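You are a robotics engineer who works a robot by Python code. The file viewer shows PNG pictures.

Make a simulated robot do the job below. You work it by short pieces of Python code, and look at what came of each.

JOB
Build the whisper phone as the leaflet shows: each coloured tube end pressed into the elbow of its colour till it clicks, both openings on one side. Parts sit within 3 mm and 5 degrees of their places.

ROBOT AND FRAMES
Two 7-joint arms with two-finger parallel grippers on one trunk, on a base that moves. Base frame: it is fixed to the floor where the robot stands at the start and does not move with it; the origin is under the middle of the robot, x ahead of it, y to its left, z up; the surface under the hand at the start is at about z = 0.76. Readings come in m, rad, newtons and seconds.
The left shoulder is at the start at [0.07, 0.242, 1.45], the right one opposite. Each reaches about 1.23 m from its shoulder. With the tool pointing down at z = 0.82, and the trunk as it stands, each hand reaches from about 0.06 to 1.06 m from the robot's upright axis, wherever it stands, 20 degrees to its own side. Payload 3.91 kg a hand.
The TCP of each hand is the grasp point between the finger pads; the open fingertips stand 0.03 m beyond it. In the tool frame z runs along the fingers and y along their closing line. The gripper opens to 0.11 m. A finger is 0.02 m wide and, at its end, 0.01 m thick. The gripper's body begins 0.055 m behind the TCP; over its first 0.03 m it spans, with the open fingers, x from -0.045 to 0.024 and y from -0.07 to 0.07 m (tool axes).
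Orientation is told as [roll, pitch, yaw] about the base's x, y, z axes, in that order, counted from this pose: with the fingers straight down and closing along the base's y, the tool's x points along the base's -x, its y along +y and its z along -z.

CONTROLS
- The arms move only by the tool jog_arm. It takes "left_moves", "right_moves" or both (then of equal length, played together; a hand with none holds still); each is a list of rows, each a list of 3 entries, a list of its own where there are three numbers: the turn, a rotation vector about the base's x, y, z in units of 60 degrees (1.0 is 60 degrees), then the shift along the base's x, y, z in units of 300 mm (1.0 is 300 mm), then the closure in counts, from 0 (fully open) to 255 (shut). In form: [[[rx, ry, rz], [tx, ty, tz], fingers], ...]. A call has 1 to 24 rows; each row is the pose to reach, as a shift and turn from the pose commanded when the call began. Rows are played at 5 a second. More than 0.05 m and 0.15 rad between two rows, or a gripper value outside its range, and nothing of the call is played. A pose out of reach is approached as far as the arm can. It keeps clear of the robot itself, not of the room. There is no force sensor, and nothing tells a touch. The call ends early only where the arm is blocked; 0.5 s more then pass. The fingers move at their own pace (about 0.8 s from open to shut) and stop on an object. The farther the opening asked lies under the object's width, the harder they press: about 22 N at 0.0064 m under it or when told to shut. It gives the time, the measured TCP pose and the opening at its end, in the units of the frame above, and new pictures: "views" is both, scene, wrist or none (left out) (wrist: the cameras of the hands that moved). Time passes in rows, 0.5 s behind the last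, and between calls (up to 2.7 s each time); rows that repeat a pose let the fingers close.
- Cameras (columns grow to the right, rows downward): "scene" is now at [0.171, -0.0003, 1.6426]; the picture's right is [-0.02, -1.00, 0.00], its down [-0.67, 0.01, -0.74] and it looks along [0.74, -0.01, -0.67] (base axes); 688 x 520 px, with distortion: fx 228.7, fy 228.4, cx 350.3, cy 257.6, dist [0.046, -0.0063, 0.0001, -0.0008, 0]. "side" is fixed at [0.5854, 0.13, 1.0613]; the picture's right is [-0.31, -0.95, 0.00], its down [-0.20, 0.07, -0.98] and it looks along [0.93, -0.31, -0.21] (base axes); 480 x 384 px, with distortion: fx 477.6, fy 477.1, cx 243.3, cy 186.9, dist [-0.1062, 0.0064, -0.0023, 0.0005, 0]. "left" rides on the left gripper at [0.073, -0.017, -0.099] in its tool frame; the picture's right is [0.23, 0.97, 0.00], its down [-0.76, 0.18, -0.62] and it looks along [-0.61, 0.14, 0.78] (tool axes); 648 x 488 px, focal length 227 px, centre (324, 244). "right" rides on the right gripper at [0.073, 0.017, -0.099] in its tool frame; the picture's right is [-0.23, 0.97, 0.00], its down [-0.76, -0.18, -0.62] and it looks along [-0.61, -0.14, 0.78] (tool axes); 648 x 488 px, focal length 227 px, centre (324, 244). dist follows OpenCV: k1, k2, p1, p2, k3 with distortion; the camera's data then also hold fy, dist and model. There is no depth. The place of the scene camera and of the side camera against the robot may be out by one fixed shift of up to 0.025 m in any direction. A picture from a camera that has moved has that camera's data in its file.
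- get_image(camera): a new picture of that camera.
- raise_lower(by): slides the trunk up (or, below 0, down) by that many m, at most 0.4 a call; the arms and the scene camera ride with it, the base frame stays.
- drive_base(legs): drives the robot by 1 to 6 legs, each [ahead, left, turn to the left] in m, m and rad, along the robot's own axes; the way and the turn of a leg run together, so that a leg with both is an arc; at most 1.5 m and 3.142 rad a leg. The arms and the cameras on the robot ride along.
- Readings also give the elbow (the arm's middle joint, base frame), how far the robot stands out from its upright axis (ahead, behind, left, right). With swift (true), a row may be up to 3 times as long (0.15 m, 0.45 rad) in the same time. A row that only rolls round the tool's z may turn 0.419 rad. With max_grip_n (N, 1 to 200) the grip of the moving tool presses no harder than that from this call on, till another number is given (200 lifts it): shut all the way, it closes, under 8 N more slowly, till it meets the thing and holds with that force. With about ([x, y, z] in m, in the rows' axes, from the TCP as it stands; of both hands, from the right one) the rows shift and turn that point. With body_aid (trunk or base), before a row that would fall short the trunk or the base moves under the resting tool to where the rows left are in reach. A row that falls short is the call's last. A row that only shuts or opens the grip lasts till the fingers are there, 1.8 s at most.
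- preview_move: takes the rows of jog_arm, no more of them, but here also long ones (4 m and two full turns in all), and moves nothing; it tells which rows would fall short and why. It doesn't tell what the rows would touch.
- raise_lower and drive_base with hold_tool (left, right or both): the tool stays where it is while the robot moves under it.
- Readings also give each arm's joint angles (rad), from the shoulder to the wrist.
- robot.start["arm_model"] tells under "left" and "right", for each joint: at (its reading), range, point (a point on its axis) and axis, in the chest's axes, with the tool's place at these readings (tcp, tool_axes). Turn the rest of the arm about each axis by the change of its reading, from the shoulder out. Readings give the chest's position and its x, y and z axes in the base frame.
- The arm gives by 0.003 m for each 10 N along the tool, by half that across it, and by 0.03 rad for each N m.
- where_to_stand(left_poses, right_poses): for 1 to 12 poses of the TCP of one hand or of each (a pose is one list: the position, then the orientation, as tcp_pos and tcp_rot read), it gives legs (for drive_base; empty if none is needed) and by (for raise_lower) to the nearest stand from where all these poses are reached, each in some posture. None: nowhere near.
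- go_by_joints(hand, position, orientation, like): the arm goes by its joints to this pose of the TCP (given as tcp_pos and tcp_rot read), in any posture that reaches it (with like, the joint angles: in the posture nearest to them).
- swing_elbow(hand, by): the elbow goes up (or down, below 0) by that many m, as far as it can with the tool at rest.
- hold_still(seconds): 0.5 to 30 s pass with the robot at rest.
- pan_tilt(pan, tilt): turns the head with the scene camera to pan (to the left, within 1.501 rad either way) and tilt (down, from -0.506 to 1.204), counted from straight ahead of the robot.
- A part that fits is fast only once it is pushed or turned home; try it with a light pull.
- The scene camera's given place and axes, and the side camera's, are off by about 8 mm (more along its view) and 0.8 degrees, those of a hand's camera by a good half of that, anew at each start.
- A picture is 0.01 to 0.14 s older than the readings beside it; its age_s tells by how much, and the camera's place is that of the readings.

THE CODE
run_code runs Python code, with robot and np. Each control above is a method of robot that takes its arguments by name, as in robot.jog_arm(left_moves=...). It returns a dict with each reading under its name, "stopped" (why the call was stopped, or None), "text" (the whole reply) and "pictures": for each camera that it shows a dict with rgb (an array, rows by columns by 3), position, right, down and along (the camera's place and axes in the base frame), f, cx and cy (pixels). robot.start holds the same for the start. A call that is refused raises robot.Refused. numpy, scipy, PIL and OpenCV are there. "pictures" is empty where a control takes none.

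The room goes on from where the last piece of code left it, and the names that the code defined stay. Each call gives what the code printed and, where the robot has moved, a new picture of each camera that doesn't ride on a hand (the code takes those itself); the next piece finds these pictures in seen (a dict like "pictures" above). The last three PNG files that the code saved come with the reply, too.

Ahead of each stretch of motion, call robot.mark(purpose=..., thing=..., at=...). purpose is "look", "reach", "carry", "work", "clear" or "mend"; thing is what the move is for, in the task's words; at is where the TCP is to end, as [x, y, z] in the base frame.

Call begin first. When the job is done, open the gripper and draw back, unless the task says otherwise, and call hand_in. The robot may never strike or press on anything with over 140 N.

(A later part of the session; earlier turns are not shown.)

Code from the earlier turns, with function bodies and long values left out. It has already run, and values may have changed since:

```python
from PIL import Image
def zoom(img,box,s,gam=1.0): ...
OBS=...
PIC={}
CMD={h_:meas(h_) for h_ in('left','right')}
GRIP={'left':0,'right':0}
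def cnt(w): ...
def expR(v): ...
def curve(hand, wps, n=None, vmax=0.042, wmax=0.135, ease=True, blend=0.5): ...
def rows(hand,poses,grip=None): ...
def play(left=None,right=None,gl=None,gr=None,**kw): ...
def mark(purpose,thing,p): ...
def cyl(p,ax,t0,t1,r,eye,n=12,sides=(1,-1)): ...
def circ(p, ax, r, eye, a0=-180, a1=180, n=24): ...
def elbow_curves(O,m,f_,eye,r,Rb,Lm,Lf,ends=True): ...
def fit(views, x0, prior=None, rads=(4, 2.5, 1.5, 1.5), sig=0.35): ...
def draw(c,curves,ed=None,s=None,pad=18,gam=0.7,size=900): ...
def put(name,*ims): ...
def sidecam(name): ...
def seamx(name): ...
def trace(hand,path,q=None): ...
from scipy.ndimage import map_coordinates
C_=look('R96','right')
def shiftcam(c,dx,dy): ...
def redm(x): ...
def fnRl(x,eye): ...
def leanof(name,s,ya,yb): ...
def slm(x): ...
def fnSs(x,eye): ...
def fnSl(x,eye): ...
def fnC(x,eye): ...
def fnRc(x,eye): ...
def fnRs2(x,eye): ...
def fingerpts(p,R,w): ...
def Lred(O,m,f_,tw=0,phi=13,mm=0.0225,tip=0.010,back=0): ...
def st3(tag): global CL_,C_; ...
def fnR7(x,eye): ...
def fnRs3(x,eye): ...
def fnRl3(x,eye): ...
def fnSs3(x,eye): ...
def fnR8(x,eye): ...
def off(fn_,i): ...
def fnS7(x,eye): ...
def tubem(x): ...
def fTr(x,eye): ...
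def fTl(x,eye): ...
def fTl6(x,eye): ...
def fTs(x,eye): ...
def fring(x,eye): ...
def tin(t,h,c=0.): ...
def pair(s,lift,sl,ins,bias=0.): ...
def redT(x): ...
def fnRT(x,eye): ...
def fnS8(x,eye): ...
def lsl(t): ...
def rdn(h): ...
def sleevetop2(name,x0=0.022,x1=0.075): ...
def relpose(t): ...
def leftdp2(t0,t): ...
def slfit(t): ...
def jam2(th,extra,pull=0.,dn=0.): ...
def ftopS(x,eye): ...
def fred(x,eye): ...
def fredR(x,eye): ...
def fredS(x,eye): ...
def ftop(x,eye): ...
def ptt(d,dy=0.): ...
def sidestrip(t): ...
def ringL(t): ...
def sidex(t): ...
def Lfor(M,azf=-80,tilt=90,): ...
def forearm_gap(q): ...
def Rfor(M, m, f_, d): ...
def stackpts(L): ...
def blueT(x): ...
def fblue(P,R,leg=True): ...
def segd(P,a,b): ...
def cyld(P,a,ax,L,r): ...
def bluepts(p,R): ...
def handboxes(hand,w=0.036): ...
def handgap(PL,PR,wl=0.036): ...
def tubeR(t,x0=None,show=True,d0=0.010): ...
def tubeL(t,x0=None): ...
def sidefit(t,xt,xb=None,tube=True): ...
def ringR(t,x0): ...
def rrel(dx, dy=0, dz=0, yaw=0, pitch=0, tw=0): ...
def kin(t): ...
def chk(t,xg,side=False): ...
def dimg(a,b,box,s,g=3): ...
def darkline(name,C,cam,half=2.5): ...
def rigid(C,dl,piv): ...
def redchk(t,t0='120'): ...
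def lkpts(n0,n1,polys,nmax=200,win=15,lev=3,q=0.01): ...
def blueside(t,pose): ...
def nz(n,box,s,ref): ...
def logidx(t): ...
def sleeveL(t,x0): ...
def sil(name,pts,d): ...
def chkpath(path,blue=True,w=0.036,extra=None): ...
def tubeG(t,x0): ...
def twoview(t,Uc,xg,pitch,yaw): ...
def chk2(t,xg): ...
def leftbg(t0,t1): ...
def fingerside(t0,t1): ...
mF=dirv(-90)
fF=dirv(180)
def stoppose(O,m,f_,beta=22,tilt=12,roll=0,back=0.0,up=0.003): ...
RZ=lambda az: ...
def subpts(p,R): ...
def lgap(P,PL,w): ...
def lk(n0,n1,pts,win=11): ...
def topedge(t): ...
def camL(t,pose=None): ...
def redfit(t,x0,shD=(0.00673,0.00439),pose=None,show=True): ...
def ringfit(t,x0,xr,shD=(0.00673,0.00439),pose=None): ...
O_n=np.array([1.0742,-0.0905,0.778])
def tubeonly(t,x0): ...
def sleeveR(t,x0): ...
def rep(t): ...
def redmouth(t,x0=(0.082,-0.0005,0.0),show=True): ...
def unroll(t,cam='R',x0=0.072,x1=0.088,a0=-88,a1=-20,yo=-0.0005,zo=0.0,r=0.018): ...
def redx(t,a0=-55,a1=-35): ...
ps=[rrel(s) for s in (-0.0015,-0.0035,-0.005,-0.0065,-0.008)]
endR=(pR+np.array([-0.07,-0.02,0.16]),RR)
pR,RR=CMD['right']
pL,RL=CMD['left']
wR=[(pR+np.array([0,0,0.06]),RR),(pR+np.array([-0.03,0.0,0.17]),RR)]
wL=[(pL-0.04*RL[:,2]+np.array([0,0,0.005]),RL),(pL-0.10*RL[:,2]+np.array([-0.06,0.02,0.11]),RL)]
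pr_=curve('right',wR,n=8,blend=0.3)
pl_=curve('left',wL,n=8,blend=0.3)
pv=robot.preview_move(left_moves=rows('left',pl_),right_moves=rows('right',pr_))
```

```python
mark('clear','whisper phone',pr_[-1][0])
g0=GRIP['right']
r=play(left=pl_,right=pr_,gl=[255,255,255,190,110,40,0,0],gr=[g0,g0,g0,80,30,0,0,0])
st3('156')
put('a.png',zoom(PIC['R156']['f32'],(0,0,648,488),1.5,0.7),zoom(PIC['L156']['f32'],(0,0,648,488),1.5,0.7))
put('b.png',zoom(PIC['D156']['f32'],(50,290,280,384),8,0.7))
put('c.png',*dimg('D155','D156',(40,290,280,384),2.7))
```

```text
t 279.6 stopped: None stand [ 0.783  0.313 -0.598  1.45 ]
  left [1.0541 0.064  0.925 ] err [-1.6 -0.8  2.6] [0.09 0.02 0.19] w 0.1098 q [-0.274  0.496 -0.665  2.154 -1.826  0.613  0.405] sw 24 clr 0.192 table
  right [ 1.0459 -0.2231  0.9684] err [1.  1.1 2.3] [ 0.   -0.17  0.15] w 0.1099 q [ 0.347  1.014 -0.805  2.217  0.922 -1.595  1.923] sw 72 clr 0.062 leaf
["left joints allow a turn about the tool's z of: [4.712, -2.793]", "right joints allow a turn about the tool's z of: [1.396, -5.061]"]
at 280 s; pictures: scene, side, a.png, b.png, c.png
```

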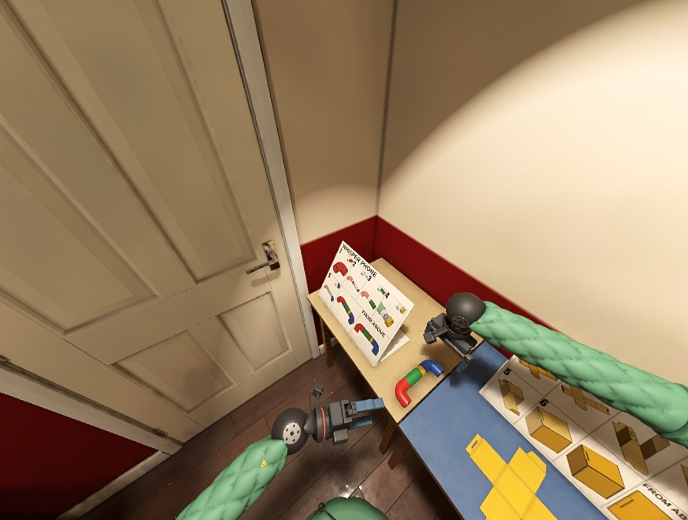

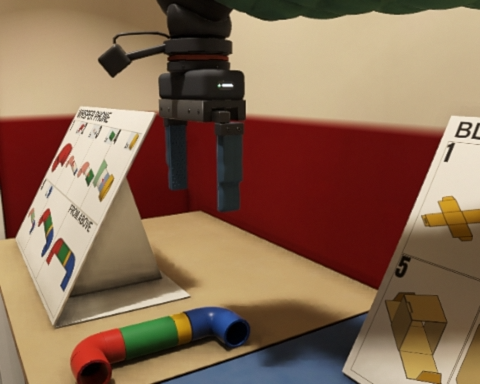

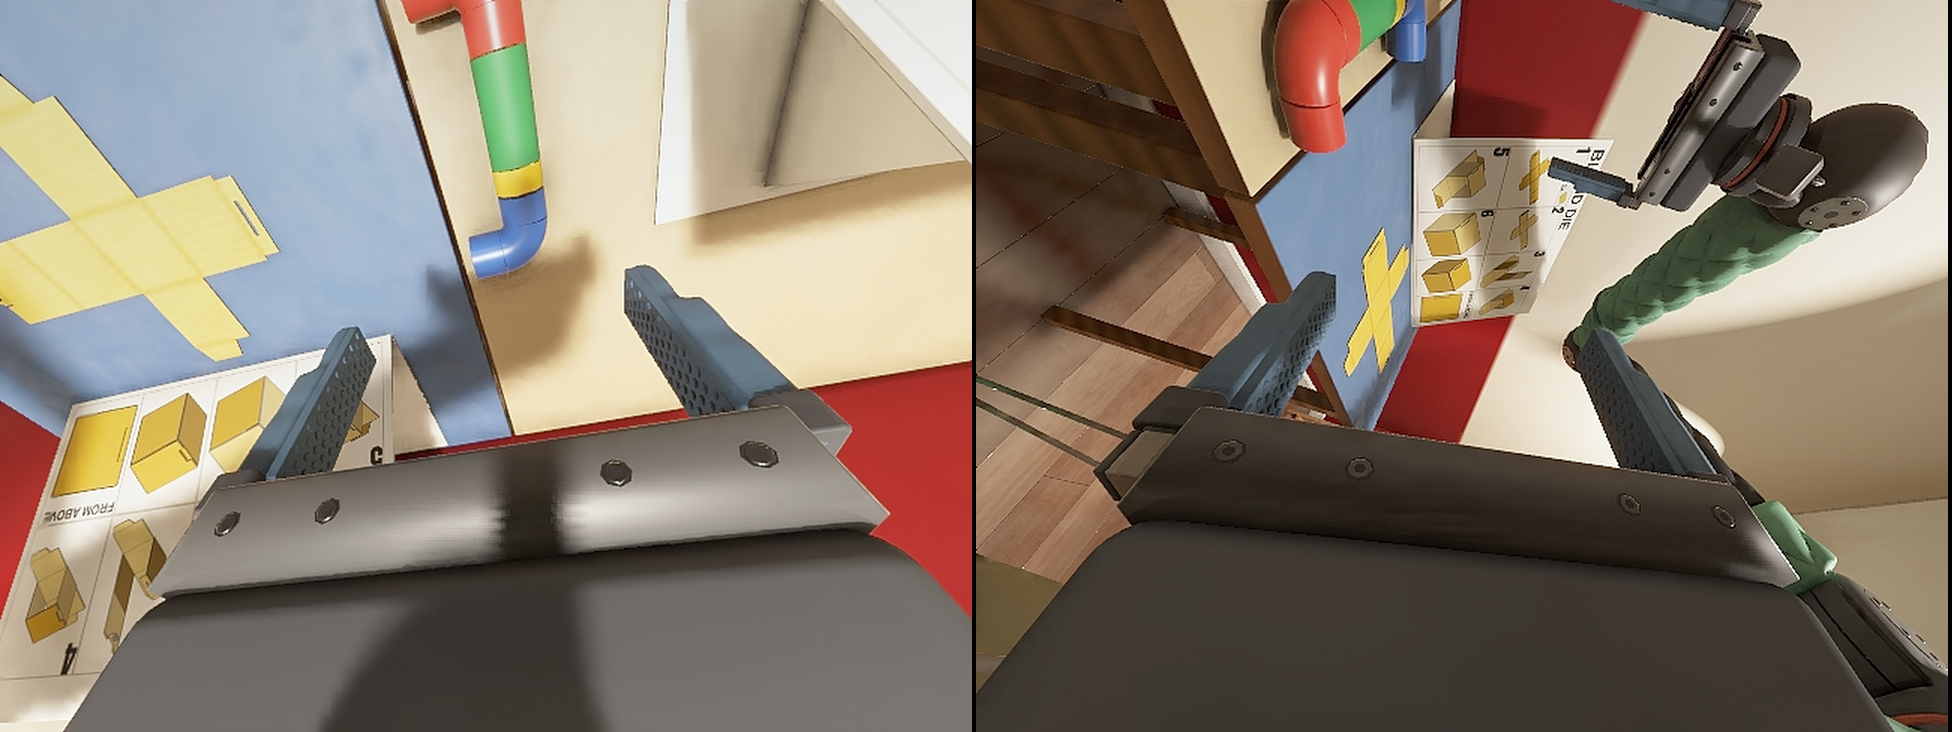

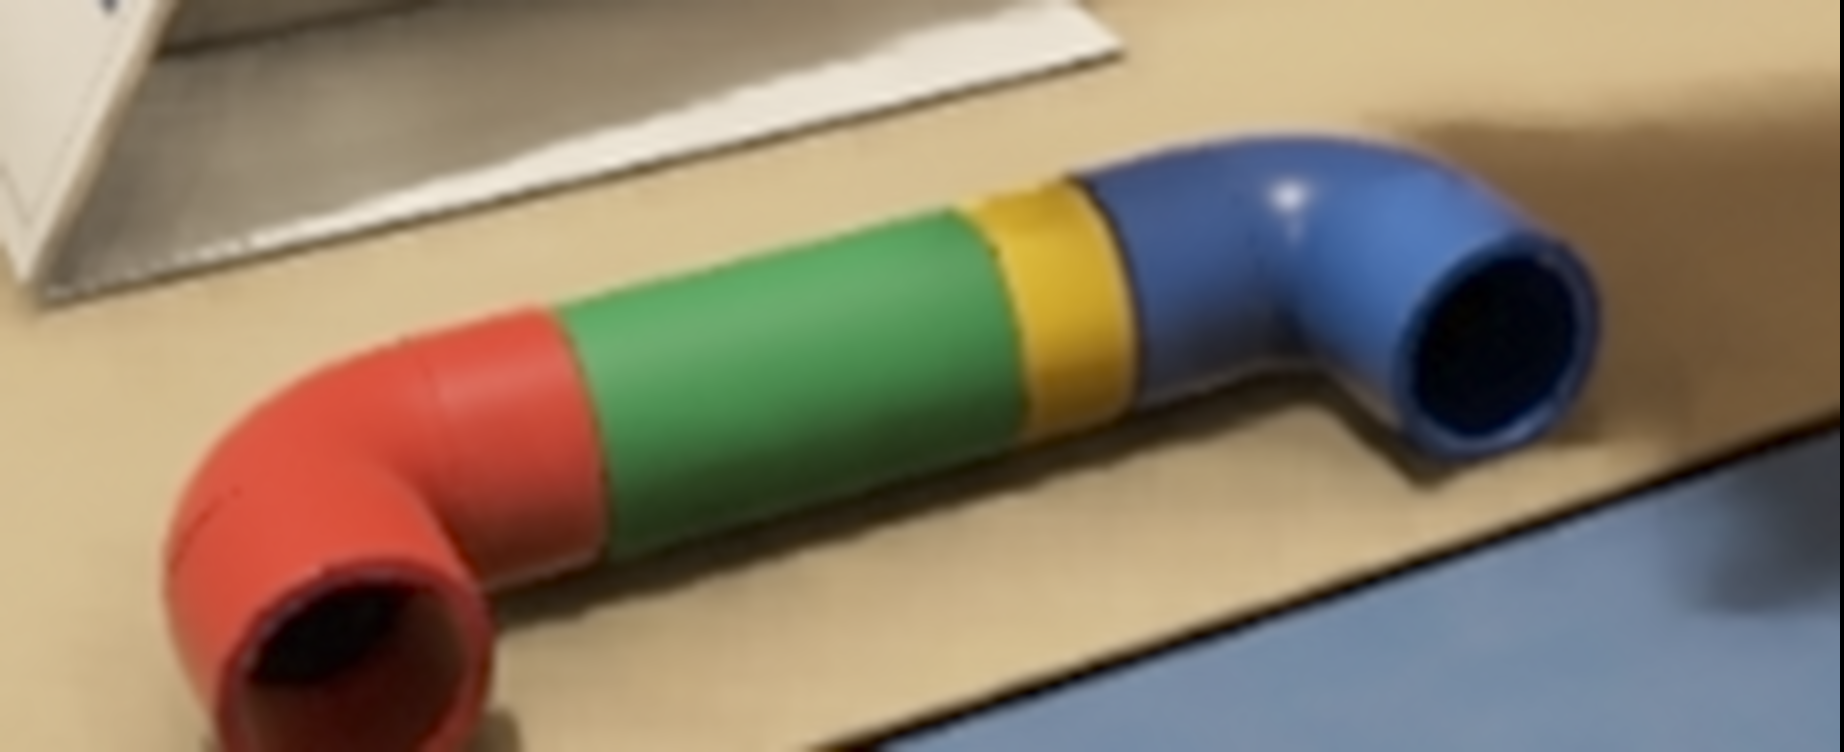

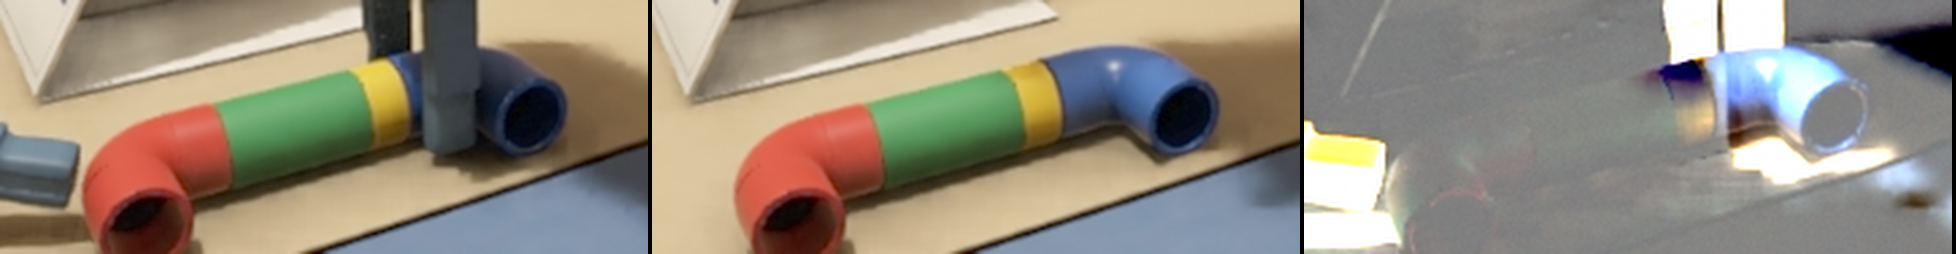

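```python
D=shiftcam(sidecam('D156'),0.00673,0.00439);Rc=PIC['R156'];Lc=PIC['L156']
def geo(x):
    Q=expR(np.array([0,0,x[3]]));m=Q@mF;f=Q@fF;O=O_n+x[:3]
    fr=expR(m*x[4])@f
    Qb=expR(np.array([0,0,x[7]]));mb=-(Qb@m);fb=expR(m*x[5])@(Qb@f)
    Mb=O+(0.042+0.080+x[6])*m;Ob=Mb-0.042*mb
    return O,m,fr,Ob,mb,fb
def fD(x,eye):
    O,m,fr,Ob,mb,fb=geo(x);s=x[8]*D['right']+x[9]*D['down'];O=O+s;Ob=Ob+s
    out=[elbow_curves(O,m,fr,eye,0.018,0.022,0.042,0.048,ends=False)[0]]+circ(O+0.042*m,m,0.018,eye,-65,65,14)+circ(O+0.048*fr,fr,0.014,eye,-180,180,24)
    out+=elbow_curves(Ob,mb,fb,eye,0.018,0.022,0.042,0.048,ends=False)[:2]+circ(Ob+0.048*fb,fb,0.014,eye,-180,180,24)+cyl(O,m,0.046,0.10,0.018,eye,12)
    return out
def fR(x,eye):
    O,m,fr,Ob,mb,fb=geo(x)
    return elbow_curves(Ob,mb,fb,eye,0.018,0.022,0.042,0.048,ends=False)[:2]+circ(Ob+0.022*mb,mb,0.018,eye,-60,60,12)+circ(Ob+0.022*fb,fb,0.018,eye,-60,60,12)+circ(Ob+0.048*fb,fb,0.018,eye,-60,60,12)+circ(O+0.042*m,m,0.018,eye,-60,60,14)+cyl(O,m,0.026,0.118,0.018,eye,24)+cyl(O,fr,0.026,0.046,0.018,eye,6)
x0=np.zeros(10);x0[0]=0.0005
x,ED=fit([(D,fD,None),(Rc,fR,None)],x0,prior=[.005,.005,.002,.03,.1,.1,.003,.05,.004,.004],rads=(6,4,2.5,1.5,1.2,1.0))
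print('twist red, blue (deg)',np.degrees(x[4:6]),'bend deg',np.degrees(x[7]),'mouth-mouth',80+x[6]*1e3)
put('a.png',draw(D,fD(x,D['position']),ED[0],s=8,pad=8,gam=0.6))
put('b.png',draw(Rc,fR(x,Rc['position']),ED[1],s=5,pad=8,gam=0.6),zoom(PIC['D156']['f32'],(0,100,160,330),4,0.8))
```

```text
fit n 187 rms px 0.29 x(mm) [  2.9    2.58  -0.82  12.06 -90.02 -73.73   1.14 -16.35   4.24   3.34] sd [0.31 0.95 1.02 2.52 4.3  5.65 0.43 9.73 0.99 0.66]
twist red, blue (deg) [-5.15781704 -4.22468123] bend deg -0.936602401205345 mouth-mouth 81.13711768267788
at 280 s; pictures: a.png, b.png
```

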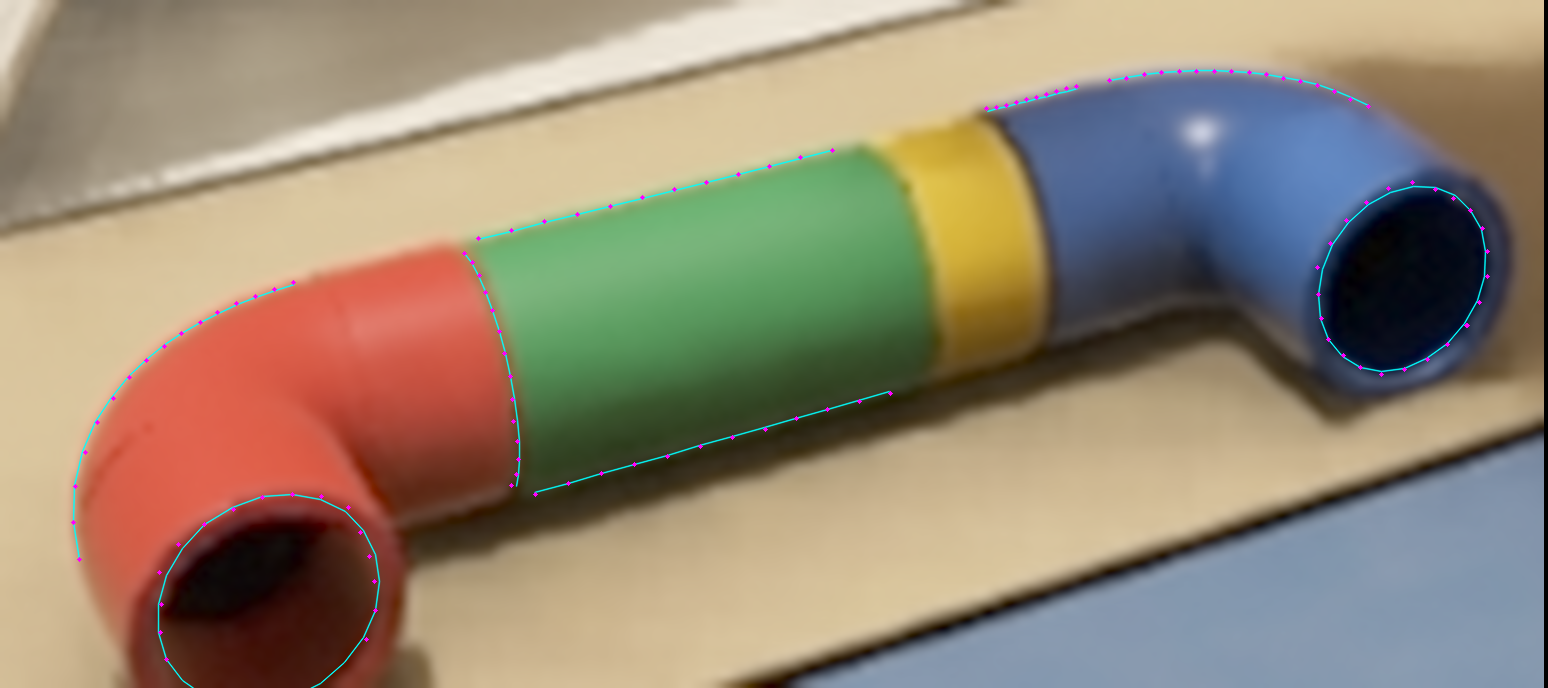

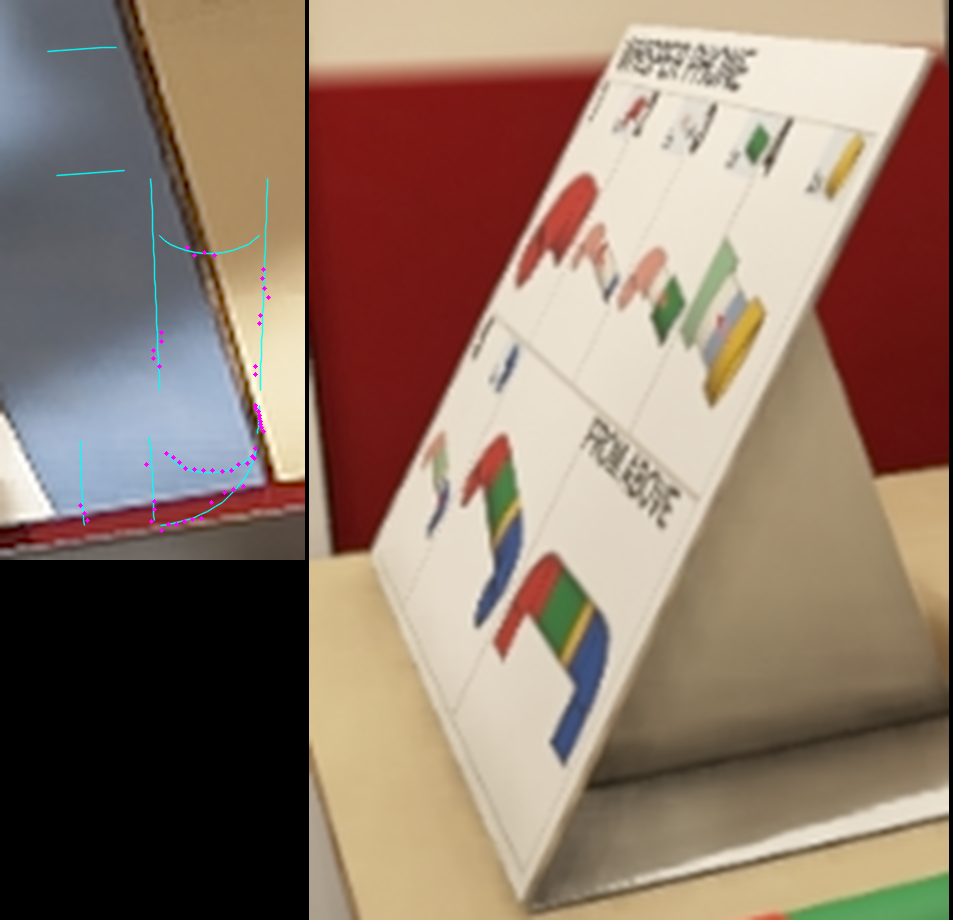

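```python
Rc=C_
def fR(x,eye):
    O,m,fr,Ob,mb,fb=geo(x)
    return elbow_curves(Ob,mb,fb,eye,0.018,0.022,0.042,0.048,ends=False)+circ(Ob+0.022*mb,mb,0.018,eye,-60,60,12)+circ(Ob+0.022*fb,fb,0.018,eye,-60,60,12)+circ(Ob+0.048*fb,fb,0.018,eye,-60,60,12)+circ(O+0.042*m,m,0.018,eye,-60,60,14)+cyl(O,m,0.026,0.118,0.018,eye,24)+cyl(O,fr,0.026,0.046,0.018,eye,6)
x0=np.zeros(10);x0[4]=x0[5]=-0.03
x,ED=fit([(D,fD,None),(Rc,fR,None)],x0,prior=[.005,.005,.003,.03,.1,.1,.003,.05,.004,.004],rads=(7,4,2.5,1.5,1.2,1.0))
print('twist red, blue (deg)',np.degrees(x[4:6]),'bend deg',np.degrees(x[7]),'mouth-mouth',80+x[6]*1e3)
put('a.png',draw(D,fD(x,D['position']),ED[0],s=8,pad=8,gam=0.6))
put('b.png',draw(Rc,fR(x,Rc['position']),ED[1],s=5,pad=8,gam=0.7),zoom(PIC['R156']['f32'],(255,0,385,200),5,0.8))
```

```text
fit n 288 rms px 0.24 x(mm) [ -0.97   0.29  -1.83  11.43 -92.14 -83.31   1.1  -28.15   0.75   1.28] sd [0.1  0.06 0.36 1.16 3.74 4.19 0.2  4.16 0.09 0.32]
twist red, blue (deg) [-5.2793712 -4.7735643] bend deg -1.6128384756076943 mouth-mouth 81.09531585038249
at 280 s; pictures: a.png, b.png
```

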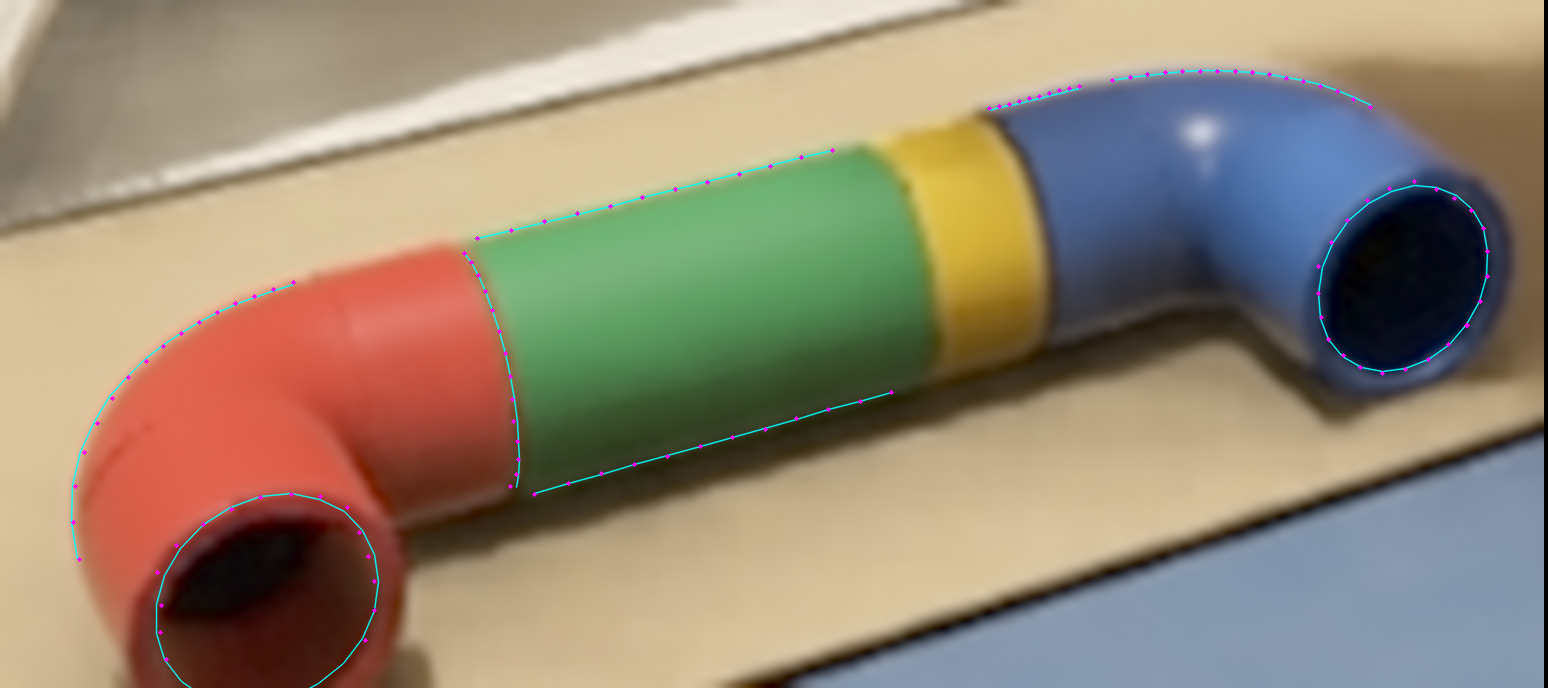

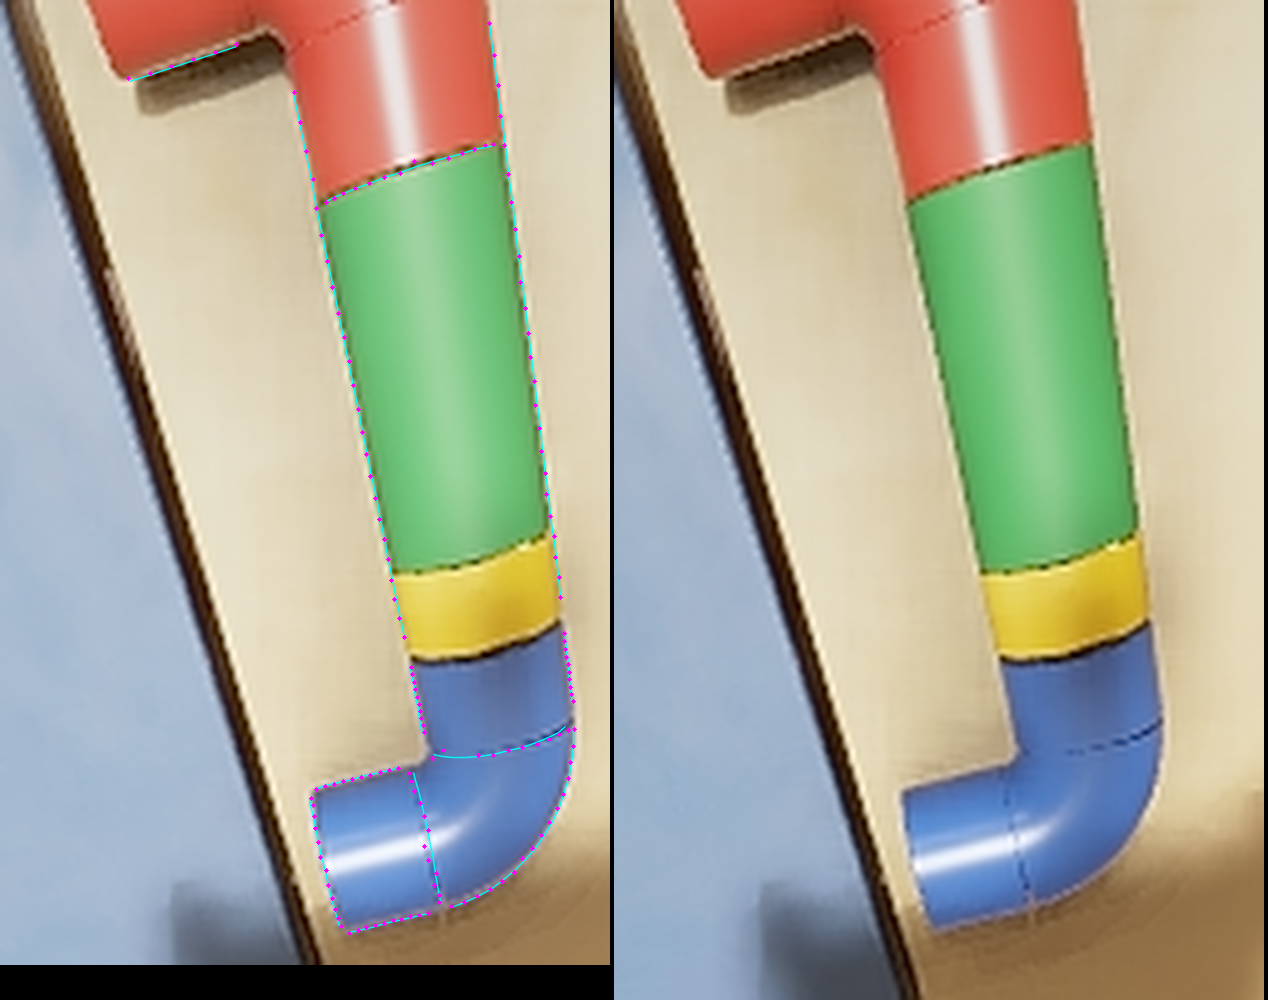

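```python
def sh(a,b,box):
    from scipy.optimize import least_squares
    A=PIC[a]['f32'];B=PIC[b]['f32'];yy,xx=np.mgrid[box[1]:box[3],box[0]:box[2]].astype(float)
    def f(p):
        return np.concatenate([(map_coordinates(B[...,k],[yy+p[1],xx+p[0]],order=3)*p[2]+p[3]-A[box[1]:box[3],box[0]:box[2],k]).ravel() for k in range(3)])
    return np.round(least_squares(f,[0.01,0.01,1,0],loss='soft_l1',f_scale=4).x[:2],2)
for b in ['D155','D156']:
    print(b,'red',sh('D154',b,(72,335,112,382)),'red/green',sh('D154',b,(115,332,135,358)),'blue',sh('D154',b,(226,318,252,348)))
print('seam',seamx('R154'),seamx('R155'),'s-s',sleevetop2('R154')-seamx('R154'),sleevetop2('R155')-seamx('R155'))
```

```text
D155 red [-0.06  0.18] red/green [-0.03  0.06] blue [0.05 0.04]
D156 red [0.01 0.15] red/green [-0.01  0.06] blue [ 0.17 -0.28]
seam -8.90000000000003 -8.550000000000033 s-s 38.55000000000025 38.80000000000027
at 280 s; pictures: none, as the robot has not moved
```

Request:
hand_in()

```text
Handed in.
```

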